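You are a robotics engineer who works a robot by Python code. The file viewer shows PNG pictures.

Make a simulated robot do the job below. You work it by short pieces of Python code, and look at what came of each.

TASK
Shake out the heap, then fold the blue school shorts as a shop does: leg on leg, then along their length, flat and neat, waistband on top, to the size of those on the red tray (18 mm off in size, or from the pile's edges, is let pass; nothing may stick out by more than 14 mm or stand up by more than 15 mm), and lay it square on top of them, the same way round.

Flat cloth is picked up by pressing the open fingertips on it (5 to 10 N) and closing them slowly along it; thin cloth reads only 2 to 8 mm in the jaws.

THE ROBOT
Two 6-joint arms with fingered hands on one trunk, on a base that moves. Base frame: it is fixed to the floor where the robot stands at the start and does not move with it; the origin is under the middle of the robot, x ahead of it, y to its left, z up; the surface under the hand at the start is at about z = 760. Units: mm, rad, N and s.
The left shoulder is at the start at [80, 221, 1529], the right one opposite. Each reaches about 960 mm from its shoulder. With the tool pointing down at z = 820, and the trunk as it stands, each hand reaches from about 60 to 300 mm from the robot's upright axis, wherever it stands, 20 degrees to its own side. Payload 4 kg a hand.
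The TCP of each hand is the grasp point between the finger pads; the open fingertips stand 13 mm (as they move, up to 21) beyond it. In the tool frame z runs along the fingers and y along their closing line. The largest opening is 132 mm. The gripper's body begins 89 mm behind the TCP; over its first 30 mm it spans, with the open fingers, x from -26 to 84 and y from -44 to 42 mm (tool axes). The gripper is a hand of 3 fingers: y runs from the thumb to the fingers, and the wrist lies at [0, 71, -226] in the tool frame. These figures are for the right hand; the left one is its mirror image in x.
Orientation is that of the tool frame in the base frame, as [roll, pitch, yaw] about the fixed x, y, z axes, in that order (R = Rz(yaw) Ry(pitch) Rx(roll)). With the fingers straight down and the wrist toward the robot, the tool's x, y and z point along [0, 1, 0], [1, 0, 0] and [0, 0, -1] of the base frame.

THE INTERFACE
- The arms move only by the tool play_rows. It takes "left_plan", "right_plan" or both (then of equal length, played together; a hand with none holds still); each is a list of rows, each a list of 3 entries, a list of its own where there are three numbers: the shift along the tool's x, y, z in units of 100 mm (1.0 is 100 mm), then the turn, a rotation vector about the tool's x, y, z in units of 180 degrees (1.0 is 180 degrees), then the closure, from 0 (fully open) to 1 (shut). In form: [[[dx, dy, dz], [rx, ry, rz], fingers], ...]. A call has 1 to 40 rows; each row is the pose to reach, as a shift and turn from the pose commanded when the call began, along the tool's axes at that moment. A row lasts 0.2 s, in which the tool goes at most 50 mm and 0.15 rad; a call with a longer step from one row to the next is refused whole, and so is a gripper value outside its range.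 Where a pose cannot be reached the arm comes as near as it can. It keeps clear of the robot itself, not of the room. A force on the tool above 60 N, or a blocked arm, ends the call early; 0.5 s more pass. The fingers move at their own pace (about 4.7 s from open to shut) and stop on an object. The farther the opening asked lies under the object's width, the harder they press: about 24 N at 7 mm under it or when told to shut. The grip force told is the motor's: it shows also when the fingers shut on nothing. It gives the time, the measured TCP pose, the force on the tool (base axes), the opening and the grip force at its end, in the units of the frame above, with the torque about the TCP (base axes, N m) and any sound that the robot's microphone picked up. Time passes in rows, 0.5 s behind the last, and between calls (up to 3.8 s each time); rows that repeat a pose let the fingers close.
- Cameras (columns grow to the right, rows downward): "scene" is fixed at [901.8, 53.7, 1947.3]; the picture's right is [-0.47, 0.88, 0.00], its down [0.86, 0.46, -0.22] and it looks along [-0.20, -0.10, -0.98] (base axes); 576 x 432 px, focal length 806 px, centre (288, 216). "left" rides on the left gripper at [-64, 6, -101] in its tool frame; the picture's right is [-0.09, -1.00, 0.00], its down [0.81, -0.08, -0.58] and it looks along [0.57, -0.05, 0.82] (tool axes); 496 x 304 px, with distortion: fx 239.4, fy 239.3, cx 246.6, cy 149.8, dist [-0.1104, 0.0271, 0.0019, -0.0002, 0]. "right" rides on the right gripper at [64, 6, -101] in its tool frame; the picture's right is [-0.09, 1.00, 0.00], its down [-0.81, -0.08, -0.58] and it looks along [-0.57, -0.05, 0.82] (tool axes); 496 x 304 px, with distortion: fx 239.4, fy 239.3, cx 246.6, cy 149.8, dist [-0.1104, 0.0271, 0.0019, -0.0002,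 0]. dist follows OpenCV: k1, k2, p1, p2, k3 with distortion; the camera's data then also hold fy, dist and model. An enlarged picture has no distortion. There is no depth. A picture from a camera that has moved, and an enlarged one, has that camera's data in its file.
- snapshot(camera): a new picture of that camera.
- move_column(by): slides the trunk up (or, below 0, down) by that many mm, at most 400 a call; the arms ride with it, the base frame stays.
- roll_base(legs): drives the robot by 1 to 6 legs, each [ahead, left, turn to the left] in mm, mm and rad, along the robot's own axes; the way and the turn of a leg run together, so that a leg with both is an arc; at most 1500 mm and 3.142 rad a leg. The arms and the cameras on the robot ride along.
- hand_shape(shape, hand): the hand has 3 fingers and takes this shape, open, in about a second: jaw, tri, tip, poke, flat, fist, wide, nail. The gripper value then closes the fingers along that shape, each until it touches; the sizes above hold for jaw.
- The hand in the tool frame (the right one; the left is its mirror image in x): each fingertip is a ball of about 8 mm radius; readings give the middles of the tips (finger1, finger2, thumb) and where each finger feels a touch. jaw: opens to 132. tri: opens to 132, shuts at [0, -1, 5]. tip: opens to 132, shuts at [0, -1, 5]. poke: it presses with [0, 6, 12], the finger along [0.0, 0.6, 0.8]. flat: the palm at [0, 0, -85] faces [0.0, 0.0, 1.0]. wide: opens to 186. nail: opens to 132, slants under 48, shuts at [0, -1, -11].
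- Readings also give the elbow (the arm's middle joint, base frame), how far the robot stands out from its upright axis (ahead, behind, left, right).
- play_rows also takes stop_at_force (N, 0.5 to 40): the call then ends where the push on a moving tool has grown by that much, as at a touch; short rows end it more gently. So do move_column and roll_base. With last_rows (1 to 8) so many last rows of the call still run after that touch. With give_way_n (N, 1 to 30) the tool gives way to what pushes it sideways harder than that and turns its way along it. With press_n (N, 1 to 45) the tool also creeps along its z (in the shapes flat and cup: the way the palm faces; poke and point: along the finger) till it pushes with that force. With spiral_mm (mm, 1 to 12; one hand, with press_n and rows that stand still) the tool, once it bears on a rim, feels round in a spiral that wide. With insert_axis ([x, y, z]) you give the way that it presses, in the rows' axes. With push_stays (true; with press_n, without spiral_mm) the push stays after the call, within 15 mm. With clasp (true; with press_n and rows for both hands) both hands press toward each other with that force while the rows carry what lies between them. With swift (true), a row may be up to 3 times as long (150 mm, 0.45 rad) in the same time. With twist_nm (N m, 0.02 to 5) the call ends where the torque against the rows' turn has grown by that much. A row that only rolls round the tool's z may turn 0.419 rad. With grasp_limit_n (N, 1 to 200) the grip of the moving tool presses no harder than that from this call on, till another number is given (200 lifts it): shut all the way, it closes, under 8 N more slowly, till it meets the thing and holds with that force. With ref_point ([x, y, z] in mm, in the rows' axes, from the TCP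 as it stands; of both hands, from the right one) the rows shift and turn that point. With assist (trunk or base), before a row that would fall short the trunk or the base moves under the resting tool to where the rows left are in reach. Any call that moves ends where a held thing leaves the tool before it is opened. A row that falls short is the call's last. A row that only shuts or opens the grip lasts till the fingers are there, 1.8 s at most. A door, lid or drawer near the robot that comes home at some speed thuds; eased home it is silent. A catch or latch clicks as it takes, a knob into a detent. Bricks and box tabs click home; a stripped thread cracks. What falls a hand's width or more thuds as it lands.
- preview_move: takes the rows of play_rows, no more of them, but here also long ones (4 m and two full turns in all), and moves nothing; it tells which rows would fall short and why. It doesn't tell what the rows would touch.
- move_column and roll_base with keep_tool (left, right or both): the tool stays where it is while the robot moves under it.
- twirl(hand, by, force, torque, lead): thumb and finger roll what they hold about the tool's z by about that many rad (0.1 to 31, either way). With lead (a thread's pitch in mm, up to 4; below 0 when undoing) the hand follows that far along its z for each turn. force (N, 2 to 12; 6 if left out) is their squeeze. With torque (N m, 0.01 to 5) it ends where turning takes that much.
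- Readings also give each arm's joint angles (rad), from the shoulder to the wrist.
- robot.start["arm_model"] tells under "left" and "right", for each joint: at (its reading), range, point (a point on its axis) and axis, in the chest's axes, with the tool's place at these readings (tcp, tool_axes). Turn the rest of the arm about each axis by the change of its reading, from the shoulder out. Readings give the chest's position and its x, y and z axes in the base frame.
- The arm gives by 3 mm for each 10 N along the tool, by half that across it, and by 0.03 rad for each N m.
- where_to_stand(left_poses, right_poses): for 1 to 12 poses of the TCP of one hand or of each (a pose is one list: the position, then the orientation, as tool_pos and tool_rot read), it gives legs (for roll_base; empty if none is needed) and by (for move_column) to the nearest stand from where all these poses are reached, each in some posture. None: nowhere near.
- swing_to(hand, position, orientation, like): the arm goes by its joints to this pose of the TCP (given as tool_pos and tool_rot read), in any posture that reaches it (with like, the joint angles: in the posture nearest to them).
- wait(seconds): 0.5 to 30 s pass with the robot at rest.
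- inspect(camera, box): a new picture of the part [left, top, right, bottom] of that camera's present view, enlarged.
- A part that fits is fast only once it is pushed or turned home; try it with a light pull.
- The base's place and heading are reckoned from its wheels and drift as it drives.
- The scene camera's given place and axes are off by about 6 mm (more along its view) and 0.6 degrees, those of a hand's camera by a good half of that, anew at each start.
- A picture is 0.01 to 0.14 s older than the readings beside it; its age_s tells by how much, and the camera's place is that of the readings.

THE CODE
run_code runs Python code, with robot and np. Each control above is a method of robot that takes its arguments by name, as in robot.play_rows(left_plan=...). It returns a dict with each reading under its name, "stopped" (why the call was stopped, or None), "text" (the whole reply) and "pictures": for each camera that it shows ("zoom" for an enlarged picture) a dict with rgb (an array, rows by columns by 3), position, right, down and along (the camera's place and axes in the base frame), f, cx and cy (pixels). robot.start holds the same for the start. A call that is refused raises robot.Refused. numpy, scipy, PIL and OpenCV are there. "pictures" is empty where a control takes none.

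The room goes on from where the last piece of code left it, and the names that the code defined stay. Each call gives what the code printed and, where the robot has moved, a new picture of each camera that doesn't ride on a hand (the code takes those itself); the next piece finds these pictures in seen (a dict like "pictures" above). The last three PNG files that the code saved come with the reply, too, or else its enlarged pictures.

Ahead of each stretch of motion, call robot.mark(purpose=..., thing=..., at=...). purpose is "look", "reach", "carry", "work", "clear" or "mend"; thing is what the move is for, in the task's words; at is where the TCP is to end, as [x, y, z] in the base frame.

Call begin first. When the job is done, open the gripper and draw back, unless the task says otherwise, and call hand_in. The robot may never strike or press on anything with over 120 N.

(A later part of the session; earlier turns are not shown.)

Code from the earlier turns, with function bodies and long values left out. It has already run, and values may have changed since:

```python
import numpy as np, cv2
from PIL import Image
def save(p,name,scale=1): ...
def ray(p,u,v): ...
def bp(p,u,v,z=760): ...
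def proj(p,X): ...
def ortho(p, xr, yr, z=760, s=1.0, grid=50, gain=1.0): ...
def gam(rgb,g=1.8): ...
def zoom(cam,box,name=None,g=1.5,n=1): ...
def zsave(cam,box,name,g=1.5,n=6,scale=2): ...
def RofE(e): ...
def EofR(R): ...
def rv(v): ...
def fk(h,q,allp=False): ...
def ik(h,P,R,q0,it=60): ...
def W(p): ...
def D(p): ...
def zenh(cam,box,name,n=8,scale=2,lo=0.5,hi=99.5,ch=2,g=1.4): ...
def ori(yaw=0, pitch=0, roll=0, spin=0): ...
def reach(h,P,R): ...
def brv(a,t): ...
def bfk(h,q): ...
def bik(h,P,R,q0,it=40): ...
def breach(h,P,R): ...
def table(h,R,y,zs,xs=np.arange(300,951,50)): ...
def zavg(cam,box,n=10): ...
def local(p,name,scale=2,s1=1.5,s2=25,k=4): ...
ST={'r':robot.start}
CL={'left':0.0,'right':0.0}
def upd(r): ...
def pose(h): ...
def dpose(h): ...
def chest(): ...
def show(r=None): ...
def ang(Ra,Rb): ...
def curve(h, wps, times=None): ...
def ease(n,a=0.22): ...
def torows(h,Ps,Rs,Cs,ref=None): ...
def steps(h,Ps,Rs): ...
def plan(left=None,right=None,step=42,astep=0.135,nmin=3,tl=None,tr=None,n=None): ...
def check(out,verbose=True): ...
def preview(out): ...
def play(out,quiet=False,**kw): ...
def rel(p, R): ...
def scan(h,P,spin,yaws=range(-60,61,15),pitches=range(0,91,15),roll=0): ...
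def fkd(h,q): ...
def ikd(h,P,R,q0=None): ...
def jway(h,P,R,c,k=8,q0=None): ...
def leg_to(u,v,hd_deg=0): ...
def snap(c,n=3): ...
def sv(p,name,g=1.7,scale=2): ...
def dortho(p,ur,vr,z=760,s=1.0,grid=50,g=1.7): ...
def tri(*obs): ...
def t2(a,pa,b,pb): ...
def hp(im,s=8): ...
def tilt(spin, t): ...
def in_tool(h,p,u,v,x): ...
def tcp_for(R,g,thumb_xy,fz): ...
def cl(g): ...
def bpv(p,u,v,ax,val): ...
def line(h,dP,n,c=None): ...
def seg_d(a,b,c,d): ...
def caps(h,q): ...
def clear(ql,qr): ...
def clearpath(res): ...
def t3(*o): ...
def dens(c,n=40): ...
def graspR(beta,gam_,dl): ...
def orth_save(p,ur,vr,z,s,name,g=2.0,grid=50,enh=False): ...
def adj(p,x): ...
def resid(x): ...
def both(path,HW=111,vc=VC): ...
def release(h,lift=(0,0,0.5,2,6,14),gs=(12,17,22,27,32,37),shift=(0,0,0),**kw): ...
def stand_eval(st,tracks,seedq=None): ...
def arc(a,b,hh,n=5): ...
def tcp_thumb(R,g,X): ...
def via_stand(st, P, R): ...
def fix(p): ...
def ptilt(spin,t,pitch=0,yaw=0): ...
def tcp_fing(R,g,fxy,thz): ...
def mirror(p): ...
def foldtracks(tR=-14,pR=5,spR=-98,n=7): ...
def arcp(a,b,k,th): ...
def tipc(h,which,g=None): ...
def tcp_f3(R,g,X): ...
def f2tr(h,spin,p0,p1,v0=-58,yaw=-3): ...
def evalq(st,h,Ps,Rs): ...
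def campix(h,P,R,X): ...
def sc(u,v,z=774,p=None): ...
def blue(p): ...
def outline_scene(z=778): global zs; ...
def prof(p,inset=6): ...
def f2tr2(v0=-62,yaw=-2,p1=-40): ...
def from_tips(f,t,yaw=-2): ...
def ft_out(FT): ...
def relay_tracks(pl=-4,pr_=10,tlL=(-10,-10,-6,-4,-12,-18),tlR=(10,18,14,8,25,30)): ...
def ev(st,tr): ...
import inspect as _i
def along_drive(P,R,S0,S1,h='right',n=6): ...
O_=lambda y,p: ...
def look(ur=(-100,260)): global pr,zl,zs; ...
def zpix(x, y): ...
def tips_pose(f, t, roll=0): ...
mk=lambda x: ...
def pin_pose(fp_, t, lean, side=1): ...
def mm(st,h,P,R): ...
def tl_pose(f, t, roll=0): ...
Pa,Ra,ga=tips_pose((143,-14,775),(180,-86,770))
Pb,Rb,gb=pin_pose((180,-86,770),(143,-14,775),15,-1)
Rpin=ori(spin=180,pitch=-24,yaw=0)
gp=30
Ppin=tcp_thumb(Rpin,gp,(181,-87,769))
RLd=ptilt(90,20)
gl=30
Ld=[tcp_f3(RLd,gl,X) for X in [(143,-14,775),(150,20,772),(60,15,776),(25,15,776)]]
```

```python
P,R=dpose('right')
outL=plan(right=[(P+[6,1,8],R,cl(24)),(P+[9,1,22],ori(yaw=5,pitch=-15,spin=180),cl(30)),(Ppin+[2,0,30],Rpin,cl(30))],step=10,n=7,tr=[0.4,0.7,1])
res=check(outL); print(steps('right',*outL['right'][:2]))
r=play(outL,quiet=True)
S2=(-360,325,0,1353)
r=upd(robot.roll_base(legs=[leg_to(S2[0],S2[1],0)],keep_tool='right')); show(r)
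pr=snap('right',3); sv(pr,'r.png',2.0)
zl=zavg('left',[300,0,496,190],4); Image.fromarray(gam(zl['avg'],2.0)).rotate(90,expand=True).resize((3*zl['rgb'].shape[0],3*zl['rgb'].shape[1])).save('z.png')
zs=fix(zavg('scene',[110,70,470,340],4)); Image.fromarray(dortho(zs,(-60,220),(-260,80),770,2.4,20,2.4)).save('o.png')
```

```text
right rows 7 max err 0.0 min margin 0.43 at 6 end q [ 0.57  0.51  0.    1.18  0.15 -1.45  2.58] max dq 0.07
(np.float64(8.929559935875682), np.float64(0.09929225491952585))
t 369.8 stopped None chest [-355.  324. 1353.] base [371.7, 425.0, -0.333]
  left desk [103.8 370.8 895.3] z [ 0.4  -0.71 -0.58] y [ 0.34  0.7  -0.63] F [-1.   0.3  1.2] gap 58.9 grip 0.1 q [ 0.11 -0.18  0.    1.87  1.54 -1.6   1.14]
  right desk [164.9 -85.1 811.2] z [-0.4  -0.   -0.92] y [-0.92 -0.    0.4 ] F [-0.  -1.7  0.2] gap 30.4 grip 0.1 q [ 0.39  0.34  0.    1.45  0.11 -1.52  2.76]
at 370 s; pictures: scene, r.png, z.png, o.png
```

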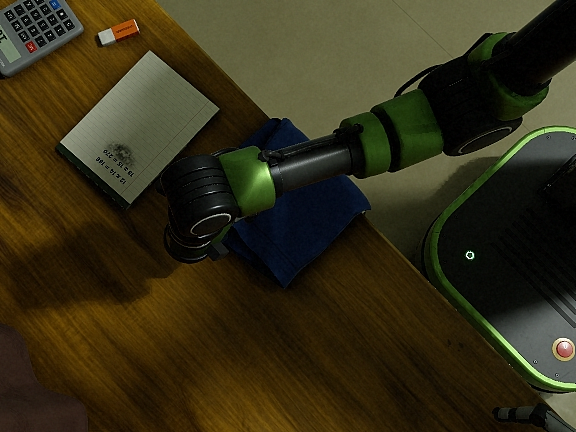

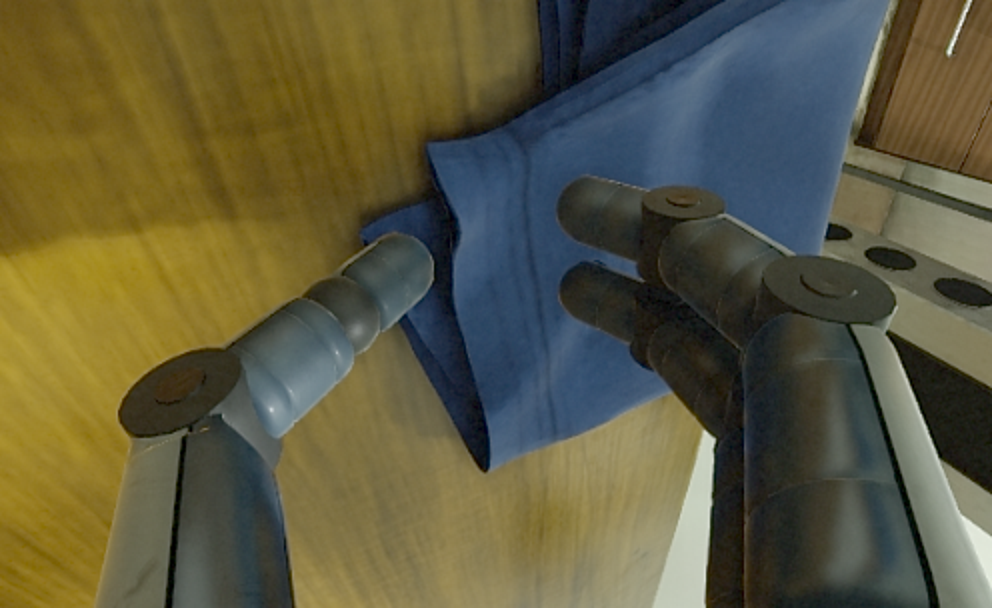

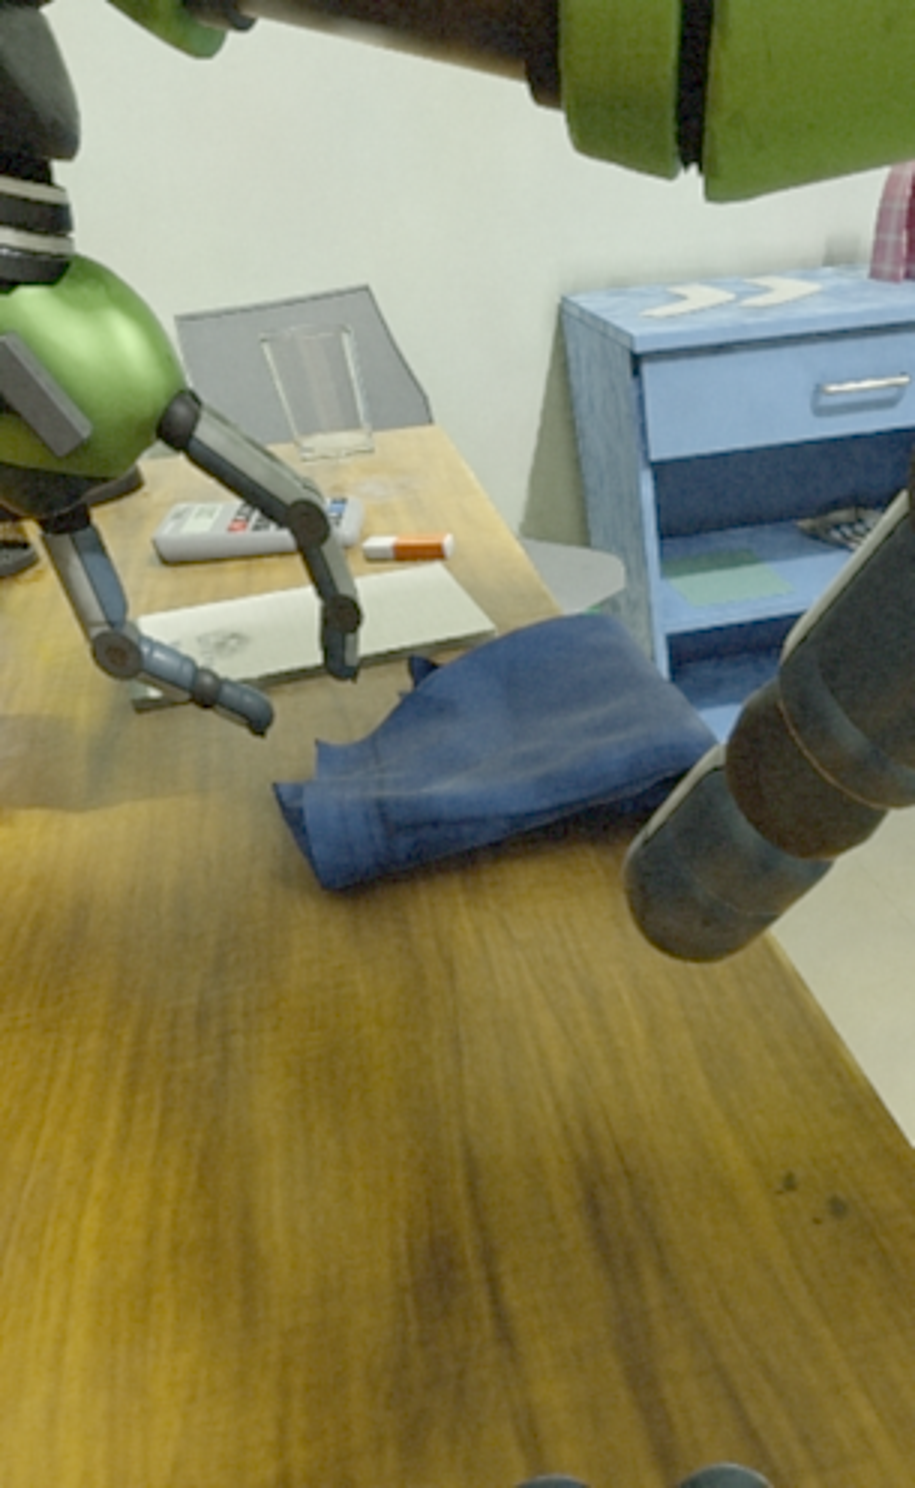

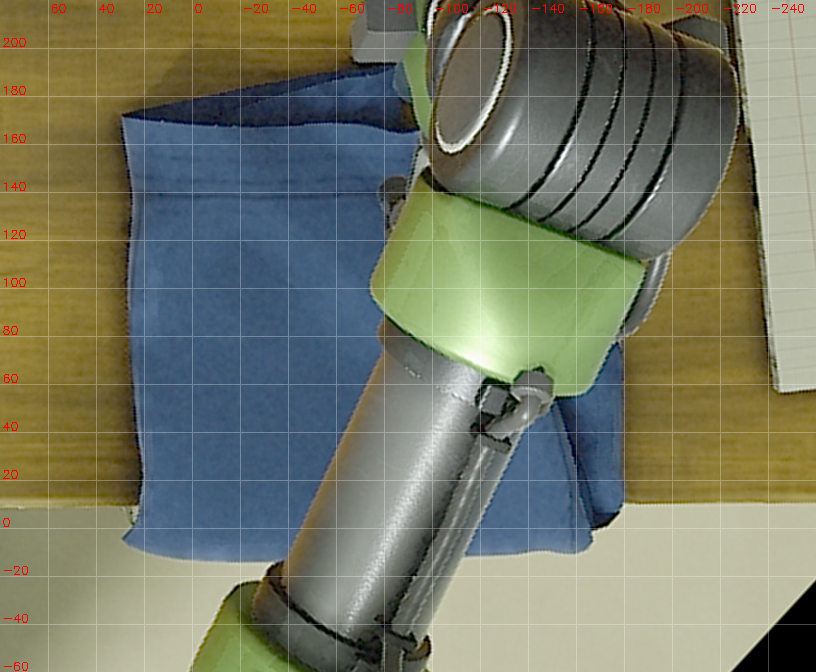

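```python
print('lowR',t3((pr,(360,238)),zpix(273,784)))
print('topR',t3((pr,(428,143)),zpix(316,740)))
print('L',t3((pr,(487,472)),sc(172,29,770)))
print('low at L',t3((pr,(470,440)),zpix(325,885)))
Image.fromarray(dortho(pr,(90,220),(-150,50),768,5,10,2.0)).save('o.png')
```

```text
lowR (array([190.9, -83.9, 764.4]), [0.3, 0.3])
topR (array([ 166.4, -110.3,  771.1]), [0.4, 0.4])
L (array([170.2,  30. , 782.7]), [2.8, 2.8])
low at L (array([169.7,  26.6, 765.7]), [1.4, 1.4])
at 370 s; pictures: o.png
```

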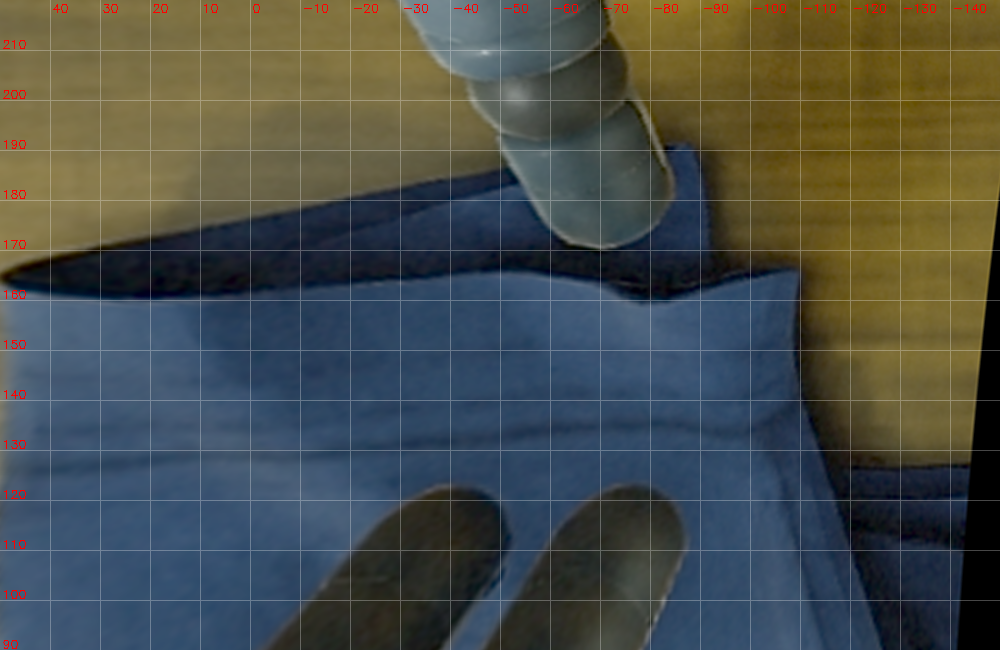

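```python
tR=np.array([185.5,-79,768.3]); Ppin=tcp_thumb(Rpin,30,tR)
gl=18; RLd=ptilt(92,30); fL=np.array([138,-4,779.]); PLd=tcp_f3(RLd,gl,fL)
Pr,Rr=dpose('right')
outM=plan(left=[((125,130,865),ptilt(91,38,pitch=12),cl(32)),(PLd+[0,6,28],RLd,cl(gl)),(PLd,RLd,cl(gl))],
          right=[(Ppin+[0,0,24],Rpin,cl(30)),(Ppin,Rpin,cl(30))],step=46,tl=[0.42,0.74,1],tr=[0.6,1])
res=check(outM); print([clear(a,b) for a,b in zip(res['left'],res['right'])][-6:]); preview(outM); print(outM['left'][0].round()[-6:])
```

```text
left rows 17 max err 0.0 min margin 0.43 at 0 end q [-0.76  0.59  0.    0.76  1.29 -0.76  1.62] max dq 0.17
right rows 17 max err 0.0 min margin 0.22 at 9 end q [ 0.37  0.34  0.    1.35  0.1  -1.43  2.77] max dq 0.01
[(11, 'th', 'fing'), (7, 'th', 'fing'), (6, 'th', 'fing'), (5, 'th', 'fing'), (5, 'th', 'fing'), (5, 'th', 'fing')]
every row is in reach
left fingertips at the last pose, as now bent (base frame): [[747.0, -35.0, 769.0], [724.0, -28.0, 769.0], [716.0, -95.0, 808.0]]
right fingertips at the last pose, as now bent (base frame): [[705.0, -133.0, 786.0], [713.0, -110.0, 786.0], [750.0, -136.0, 768.0]]
[[138. -11. 817.]
 [138. -14. 808.]
 [138. -15. 801.]
 [138. -16. 796.]
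 [138. -16. 793.]
 [138. -16. 792.]]
at 370 s; pictures: scene
```

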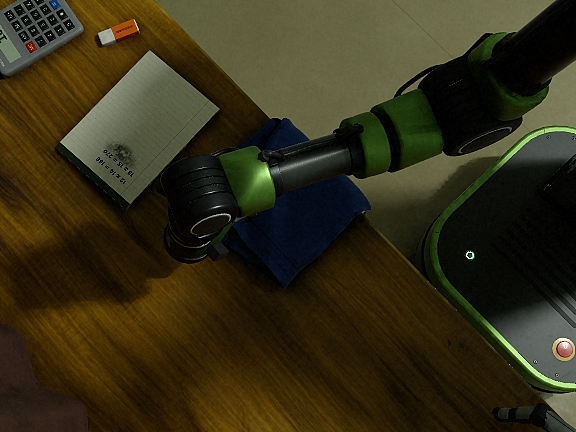

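```python
RLd=ptilt(92,44); fL=np.array([136,0,779.]); PLd=tcp_f3(RLd,gl,fL)
outM=plan(left=[((122,130,868),ptilt(91,46,pitch=12),cl(32)),(PLd+[0,6,28],RLd,cl(gl)),(PLd,RLd,cl(gl))],
          right=[(Ppin+[0,0,24],Rpin,cl(30)),(Ppin,Rpin,cl(30))],step=46,tl=[0.42,0.74,1],tr=[0.6,1])
res=check(outM); g=[clear(a,b) for a,b in zip(res['left'],res['right'])]; print(g[-5:])
print('left lowest knuckle z',(PLd+RLd@[0,55,-45])[2])
if min(g)[0]>=20:
    robot.mark(purpose='mend',thing='blue school shorts (even up the waistband halves)',at=[float(x) for x in W(Ppin)])
    r=play(outM)
    pr=snap('right',3); sv(pr,'r.png',2.0); pl=snap('left',3); sv(pl,'l.png',2.0)
```

```text
left rows 17 max err 0.0 min margin 0.43 at 0 end q [-0.7   0.53  0.    0.73  1.72 -0.84  1.24] max dq 0.16
right rows 17 max err 0.0 min margin 0.22 at 9 end q [ 0.37  0.34  0.    1.35  0.1  -1.43  2.77] max dq 0.01
[(30, 'th2', 'fing'), (28, 'th2', 'fing2'), (28, 'th2', 'fing'), (28, 'th2', 'fing'), (27, 'th2', 'fing2')]
left lowest knuckle z 788.5749082254666
t 374.8 stopped None chest [-355.  323. 1353.] base [371.7, 425.0, -0.333]
  left desk [136.5  -8.6 794.6] z [ 0.03 -0.69 -0.72] y [-0.02  0.72 -0.69] F [-0.8  1.4  1.6] gap 17.6 grip 0.1 q [-0.71  0.51  0.    0.77  1.7  -0.83  1.26]
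  right desk [166.4 -79.3 784.7] z [-0.4  -0.   -0.91] y [-0.91 -0.    0.4 ] F [-1.8 -0.9  8.4] gap 29.2 grip 0.1 q [ 0.37  0.33  0.    1.38  0.1  -1.44  2.77]
   left joints allow a turn about the tool's z of [0.698, -0.698]
   right joints allow a turn about the tool's z of [0.175, -1.396]
at 375 s; pictures: scene, r.png, l.png
```

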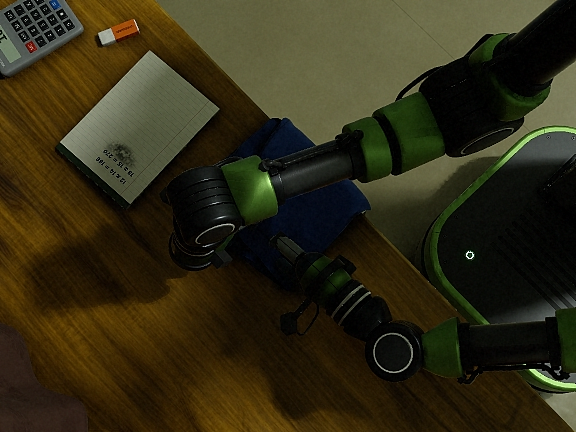

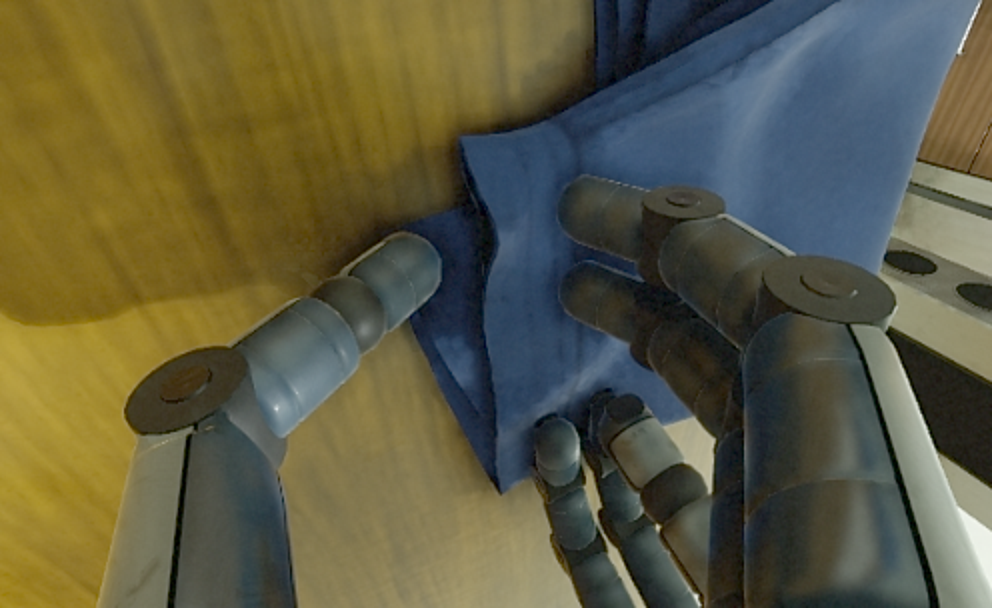

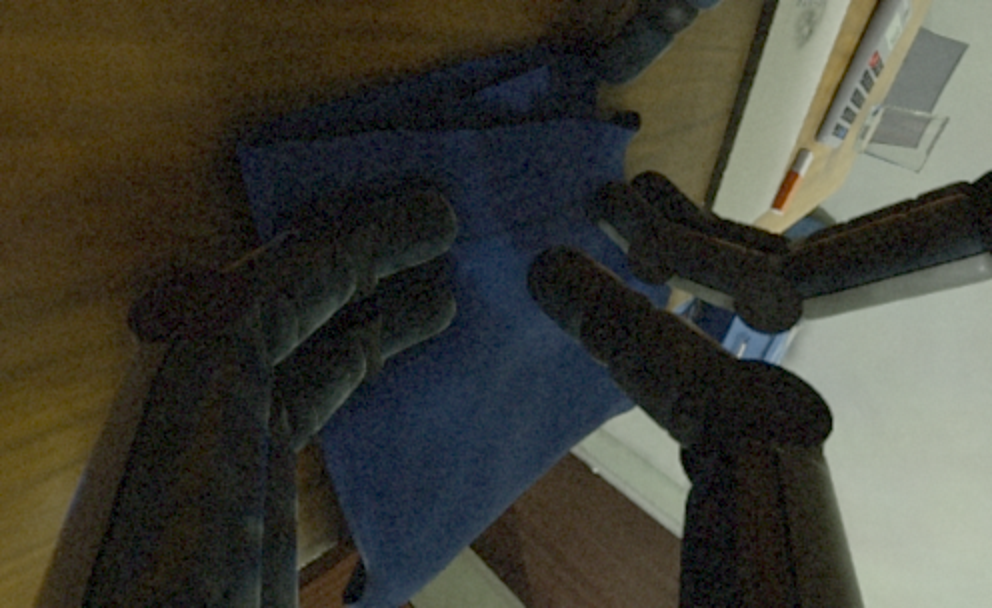

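```python
def shift2(dl,dr,n,Pl,Pr):
    s=np.sin(np.linspace(0,1,n+1)[1:]*np.pi/2)**1.0
    return {'left':(Pl+np.outer(s,dl),np.array([RLd]*n),np.full(n,CL['left'])),'right':(Pr+np.outer(s,dr),np.array([Rpin]*n),np.full(n,CL['right']))}
Pl,_=dpose('left'); Pr,_=dpose('right')
# rows are relative to the commanded pose, so shifts are applied to the pose as read
outN=shift2([3,12,0],[-9,-13,0.5],6,Pl,Pr)
outN={h:(o[0],np.array([dpose(h)[1]]*6),o[2]) for h,o in outN.items()}
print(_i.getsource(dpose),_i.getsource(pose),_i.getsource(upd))
```

```text
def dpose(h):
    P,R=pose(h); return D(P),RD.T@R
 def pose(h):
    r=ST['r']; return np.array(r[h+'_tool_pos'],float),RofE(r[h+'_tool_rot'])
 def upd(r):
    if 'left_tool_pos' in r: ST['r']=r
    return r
at 375 s; pictures: none, as the robot has not moved
```

```python
r=play(outN)
def look2():
    global pr,pl,zs
    pr=snap('right',3); sv(pr,'r.png',2.0); pl=snap('left',6); sv(pl,'l.png',2.6)
    Image.fromarray(dortho(pr,(90,220),(-150,50),768,5,10,2.0)).save('o.png')
look2()
```

```text
t 376.3 stopped None chest [-355.  323. 1353.] base [371.7, 425.0, -0.333]
  left desk [140.1   3.2 795. ] z [ 0.03 -0.69 -0.72] y [-0.02  0.72 -0.69] F [-1.   0.4  0.8] gap 17.6 grip 0.2 q [-0.69  0.49  0.    0.81  1.68 -0.85  1.29]
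  right desk [158.7 -91.9 785.7] z [-0.4   0.   -0.92] y [-0.92 -0.    0.4 ] F [0.2 0.5 8.9] gap 31.2 grip 0.1 q [ 0.4   0.32  0.    1.4   0.11 -1.45  2.74]
   left joints allow a turn about the tool's z of [0.873, -0.698]
   right joints allow a turn about the tool's z of [0.175, -1.396]
at 376 s; pictures: scene, r.png, l.png, o.png
```

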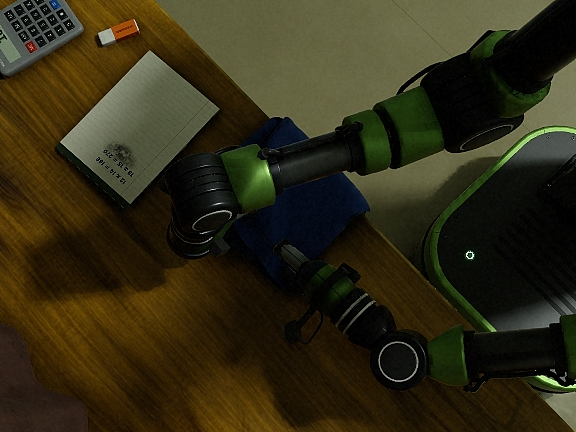

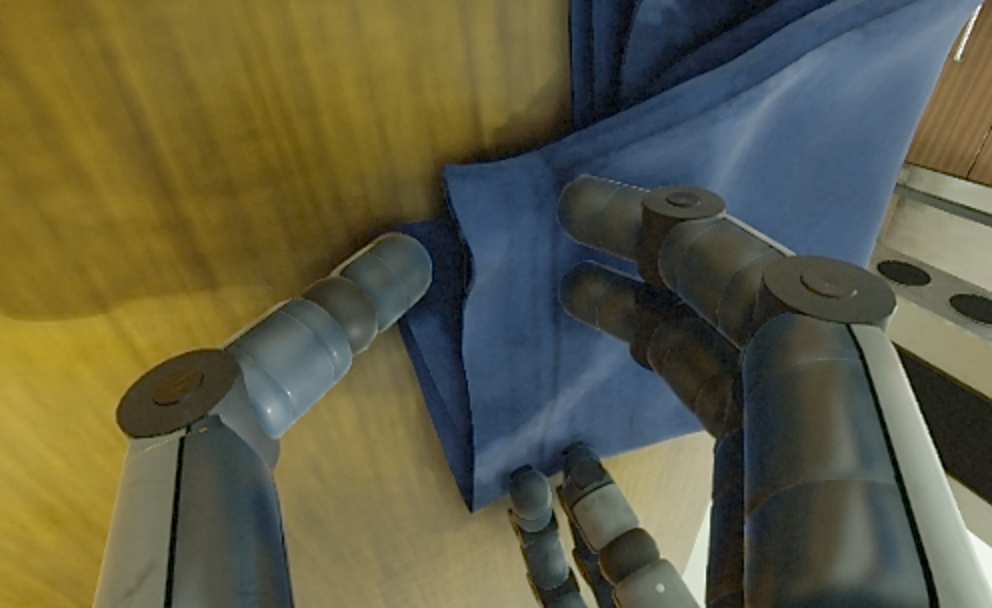

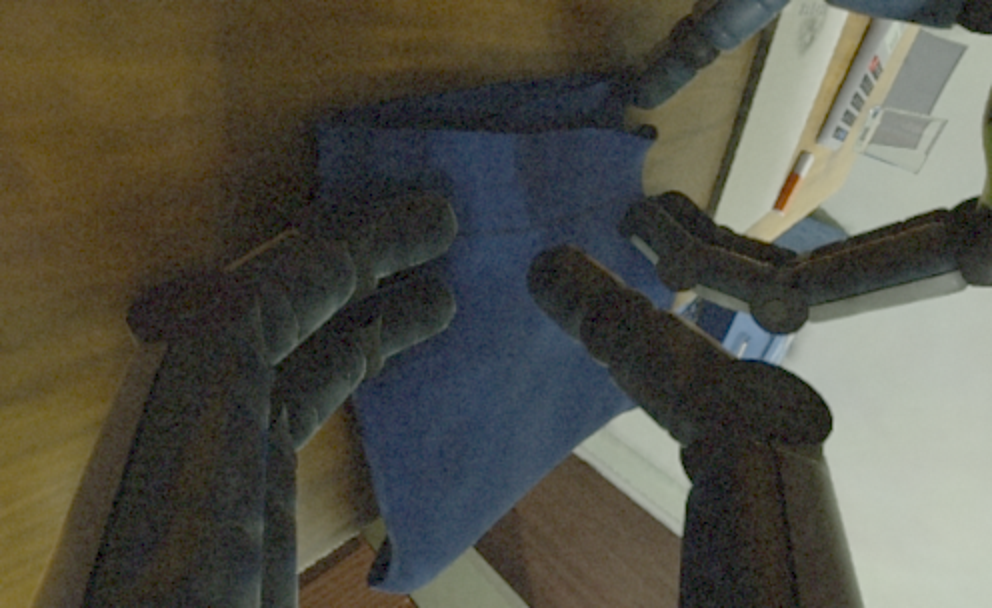

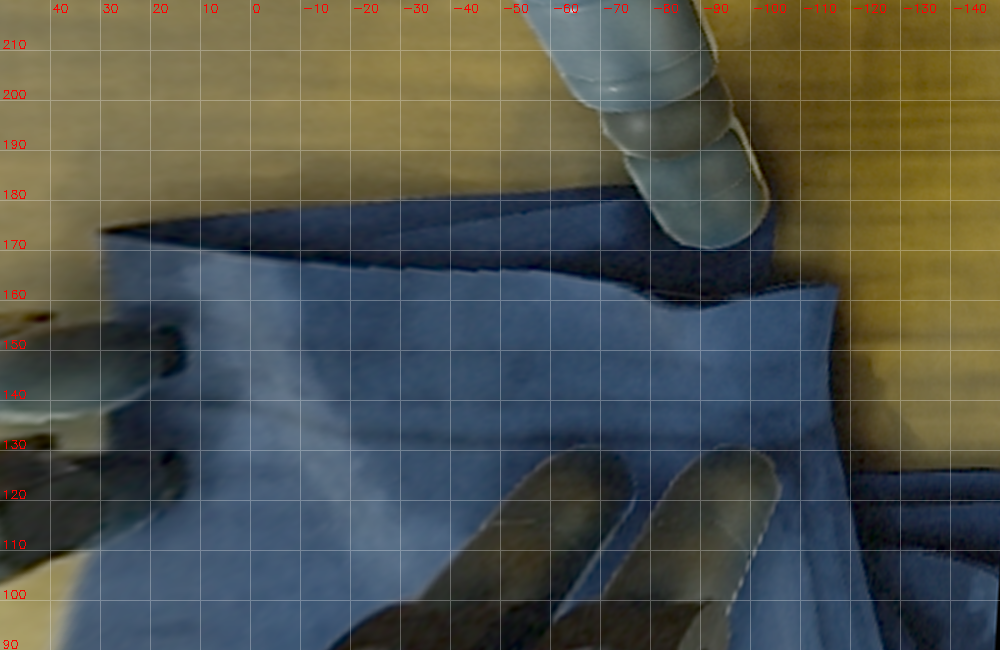

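```python
qr=np.array(ST['r']['right_joint angles'])
for spin,t,p,f in [(92,28,0,(135,-12)),(70,28,0,(130,-12)),(60,25,0,(130,-12)),(70,25,12,(130,-12)),(80,25,15,(135,-12)),(90,25,20,(135,-14)),(75,22,20,(135,-16))]:
    R=ptilt(spin,t,pitch=p); P=tcp_f3(R,18,(f[0],f[1],776)); q,m=evalq((-355,323,0,1353),'left',[P],[R])
    print(spin,t,p,f,m.round(2),q[0][3].round(2),clear(q[0],qr) if m[0]>0 else None,[(P+R@[x,16.8,5.2]).round().tolist() for x in (12,-12)],(P+R@[0,-17.6,4.2]).round())
```

```text
92 28 0 (135, -12) [0.68] 0.72 (8, 'th', 'fing') [[123.0, -12.0, 776.0], [147.0, -12.0, 776.0]] [136. -42. 793.]
70 28 0 (130, -12) [-1.] 0.0 None [[119.0, -8.0, 776.0], [141.0, -16.0, 776.0]] [120. -40. 793.]
60 25 0 (130, -12) [-1.] 0.0 None [[120.0, -6.0, 776.0], [140.0, -18.0, 776.0]] [115. -39. 791.]
70 25 12 (130, -12) [0.57] 0.6 (13, 'th', 'fing') [[119.0, -8.0, 774.0], [141.0, -16.0, 778.0]] [117. -41. 789.]
80 25 15 (135, -12) [0.77] 0.8 (8, 'th', 'fing') [[124.0, -10.0, 773.0], [146.0, -14.0, 779.0]] [126. -42. 790.]
90 25 20 (135, -14) [0.9] 0.93 (6, 'th', 'fing') [[124.0, -14.0, 772.0], [146.0, -14.0, 780.0]] [130. -45. 791.]
75 22 20 (135, -16) [0.76] 0.8 (8, 'th', 'fing') [[124.0, -13.0, 772.0], [146.0, -19.0, 780.0]] [123. -46. 786.]
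at 376 s; pictures: none, as the robot has not moved
```

```python
Pl,Rl=dpose('left'); RLd=ptilt(88,39); fL=np.array([134,-9,774.]); PLd=tcp_f3(RLd,gl,fL)
outO=plan(left=[(Pl+[-1,-3,14],Rl,cl(gl)),(PLd+[0,2,17],RLd,cl(gl)),(PLd,RLd,cl(gl))],step=12,n=8,tl=[0.3,0.6,1])
res=check(outO); g=[clear(a,qr) for a in res['left']]; print(g[-3:])
if min(g)[0]>=18:
    r=play(outO); look2()
```

```text
left rows 8 max err 0.0 min margin 0.57 at 7 end q [-0.72  0.62  0.    0.6   1.61 -0.87  1.28] max dq 0.06
[(25, 'th', 'fing'), (25, 'th', 'fing'), (25, 'th', 'fing')]
t 378.6 stopped None chest [-355.  323. 1353.] base [371.7, 425.0, -0.333]
  left desk [134.  -18.3 789.4] z [-0.02 -0.63 -0.78] y [ 0.02  0.78 -0.63] F [-1.2  1.1  2.8] gap 17.6 grip 0.2 q [-0.72  0.6   0.    0.66  1.59 -0.86  1.32]
  right desk [158.3 -92.4 785.5] z [-0.4  -0.   -0.92] y [-0.92 -0.    0.4 ] F [ 0.9 -0.7  8.1] gap 30.4 grip 0.1 q [ 0.4   0.32  0.    1.4   0.11 -1.45  2.74]
   left joints allow a turn about the tool's z of [0.349, -0.698]
at 379 s; pictures: scene, r.png, l.png, o.png
```

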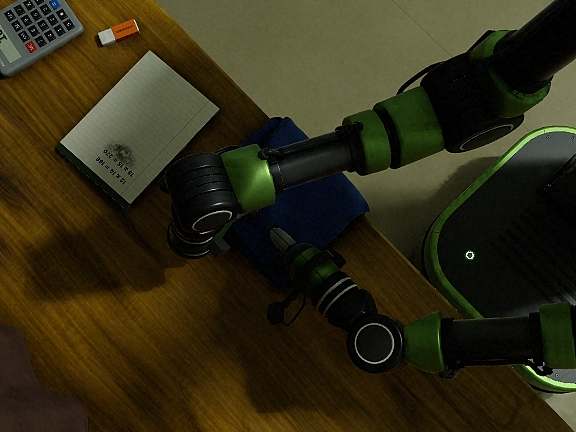

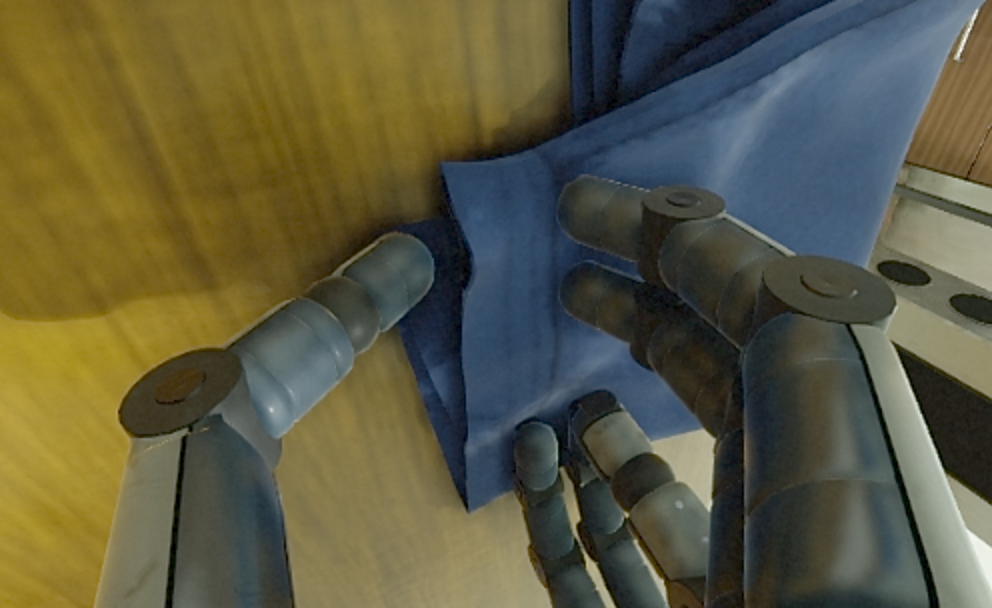

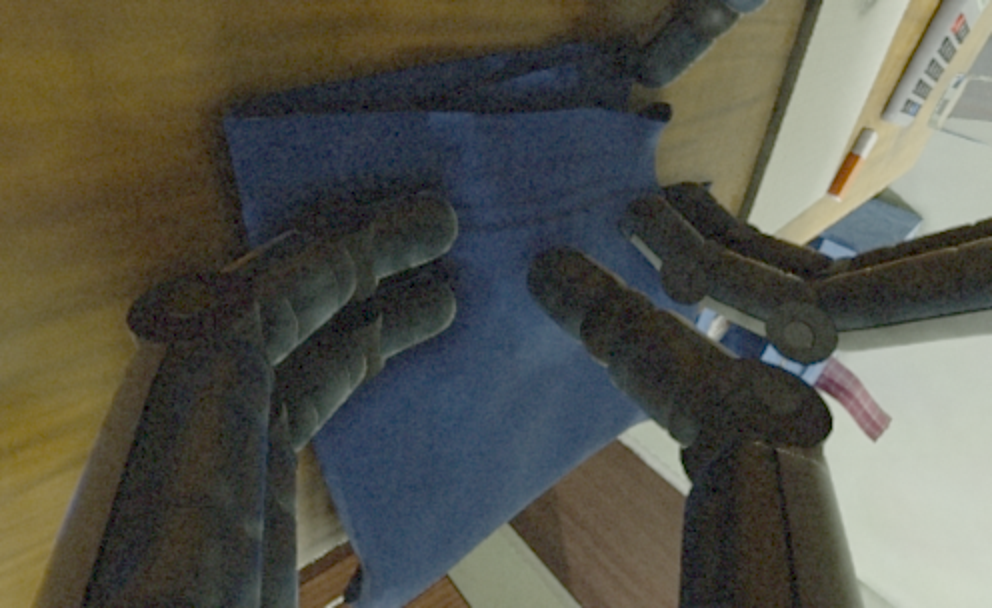

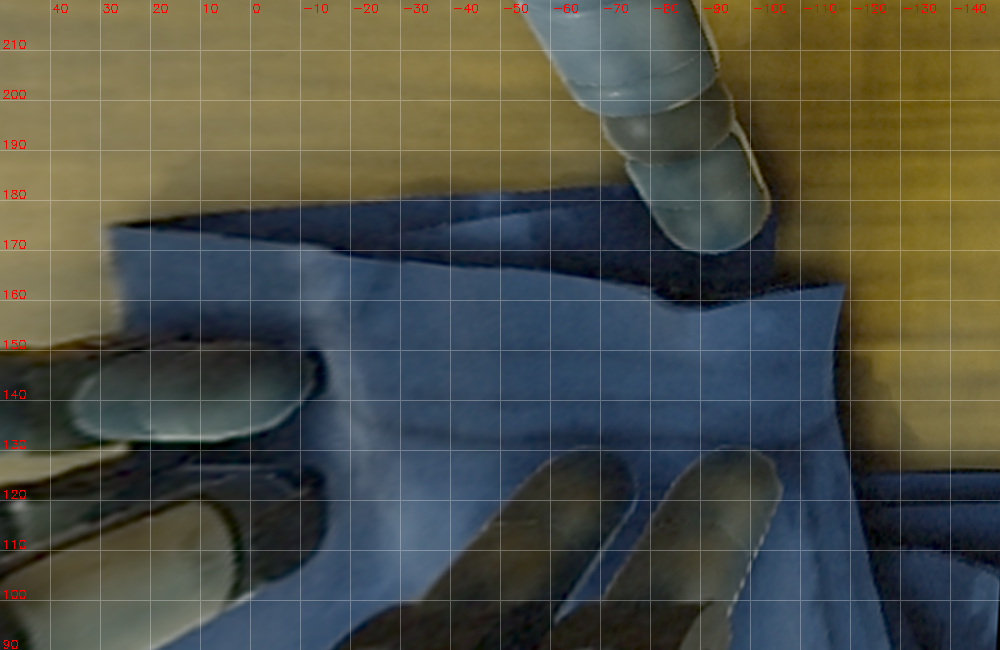

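```python
o=line('left',np.array([4,18,-0.6]),6)
r=play({'left':o}); look2()
```

```text
t 380.3 stopped None chest [-355.  323. 1353.] base [371.7, 425.0, -0.333]
  left desk [ 1.373e+02 -3.000e-01  7.879e+02] z [-0.02 -0.63 -0.78] y [ 0.02  0.78 -0.63] F [-1.5 -0.8  2.8] gap 16.4 grip 0.1 q [-0.69  0.55  0.    0.73  1.56 -0.89  1.35]
  right desk [158.3 -92.4 785.3] z [-0.4  -0.   -0.92] y [-0.92 -0.    0.4 ] F [ 0.5 -0.   8. ] gap 30.4 grip 0.0 q [ 0.4   0.32  0.    1.4   0.11 -1.45  2.74]
   left joints allow a turn about the tool's z of [0.524, -0.698]
at 380 s; pictures: scene, r.png, l.png, o.png
```

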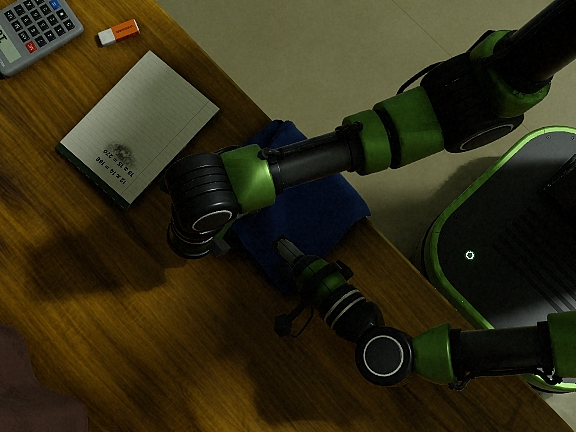

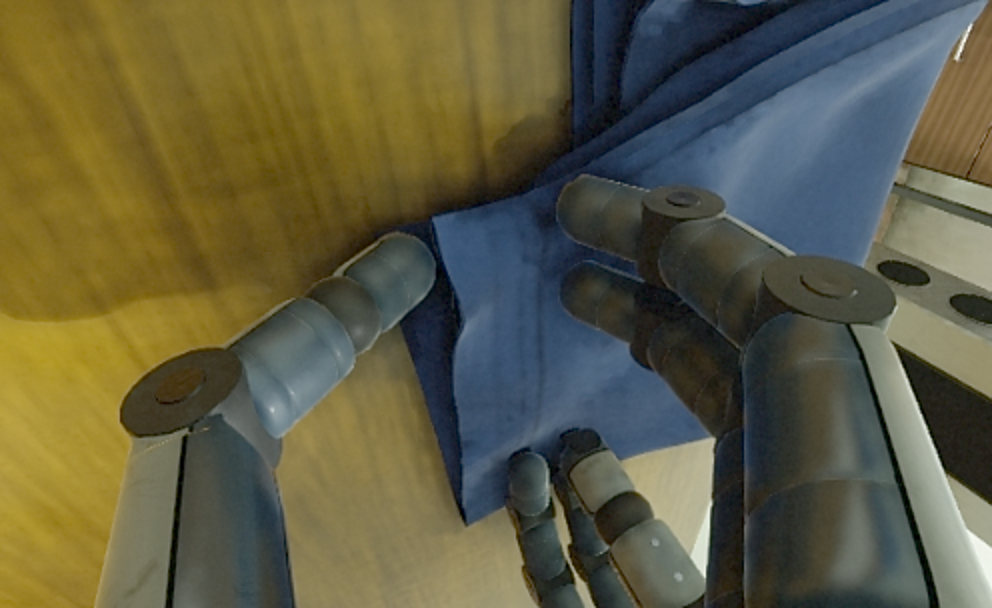

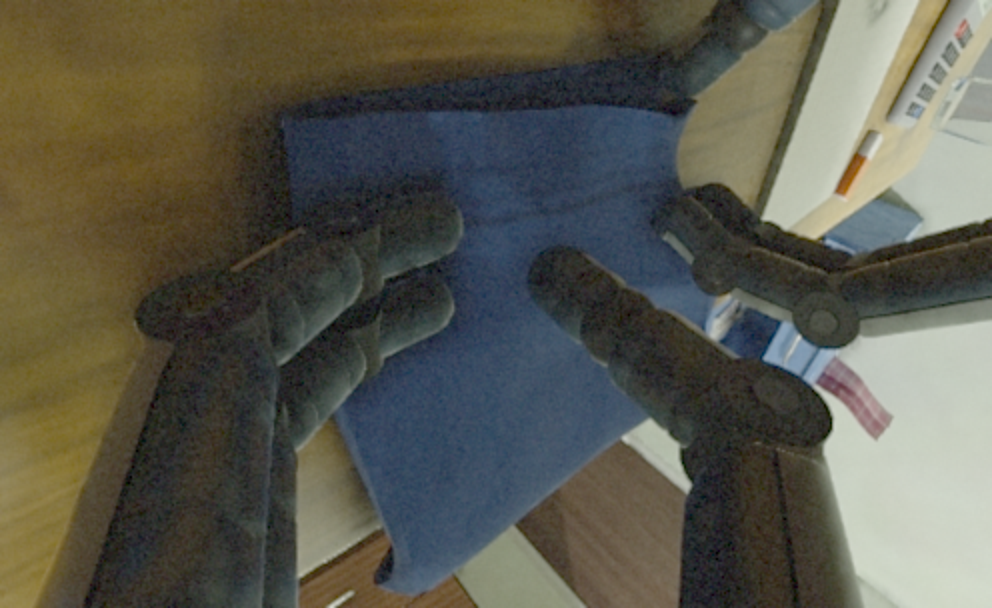

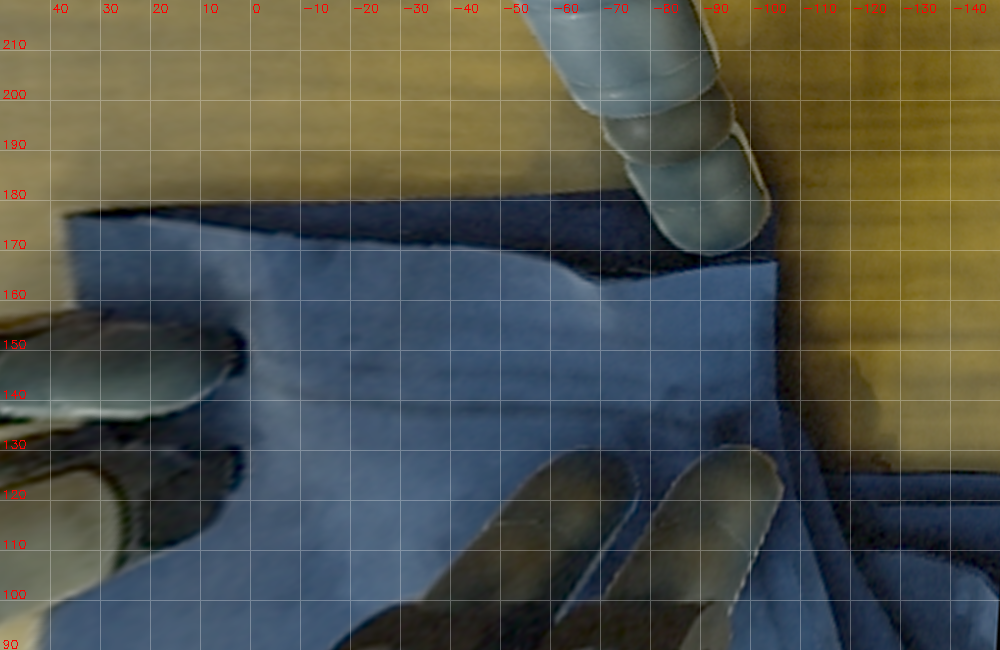

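```python
zs=fix(zavg('scene',[200,105,390,295],6)); Image.fromarray(dortho(zs,(-40,210),(-200,60),775,3.6,20,2.6)).save('o.png')
print('topR',t3((pr,(432,216)),(pl,(695,102))),'L',t3((pr,(466,525)),(pl,(282,120))))
```

```text
topR (array([ 168.2, -106.9,  771.4]), [0.0, 0.0]) L (array([177. ,  38. , 767.3]), [0.3, 0.3])
at 380 s; pictures: o.png
```

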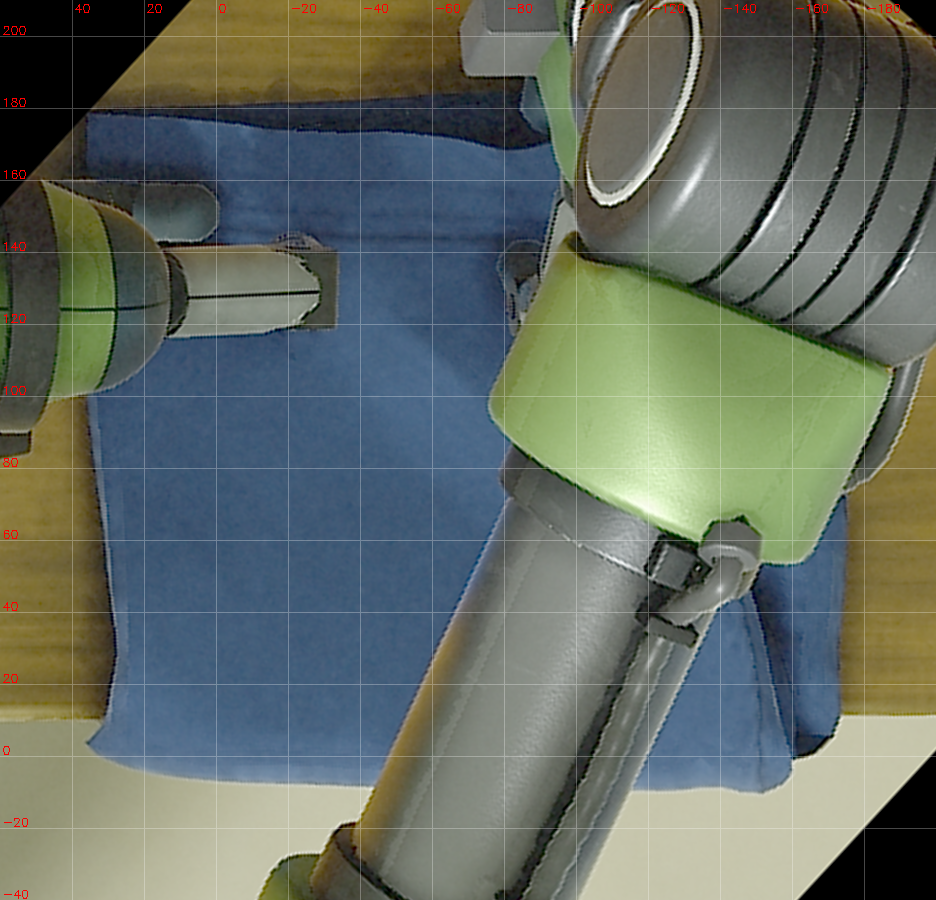

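```python
r=play({'left':line('left',np.array([2,6,0]),4),'right':line('right',np.array([-2.5,-5,0]),4)}); look2()
```

```text
t 381.7 stopped None chest [-355.  323. 1353.] base [371.7, 425.1, -0.333]
  left desk [140.    5.4 788.6] z [-0.02 -0.63 -0.78] y [ 0.02  0.78 -0.63] F [-1.6 -1.2  2.6] gap 17.2 grip 0.0 q [-0.68  0.54  0.    0.75  1.55 -0.9   1.36]
  right desk [155.4 -96.8 785.2] z [-0.4   0.   -0.92] y [-0.92 -0.    0.4 ] F [-0.1  0.9  6.7] gap 30.4 grip 0.0 q [ 0.42  0.32  0.    1.4   0.12 -1.46  2.73]
   left joints allow a turn about the tool's z of [0.524, -0.698]
   right joints allow a turn about the tool's z of [0.175, -1.396]
at 382 s; pictures: scene, r.png, l.png, o.png
```

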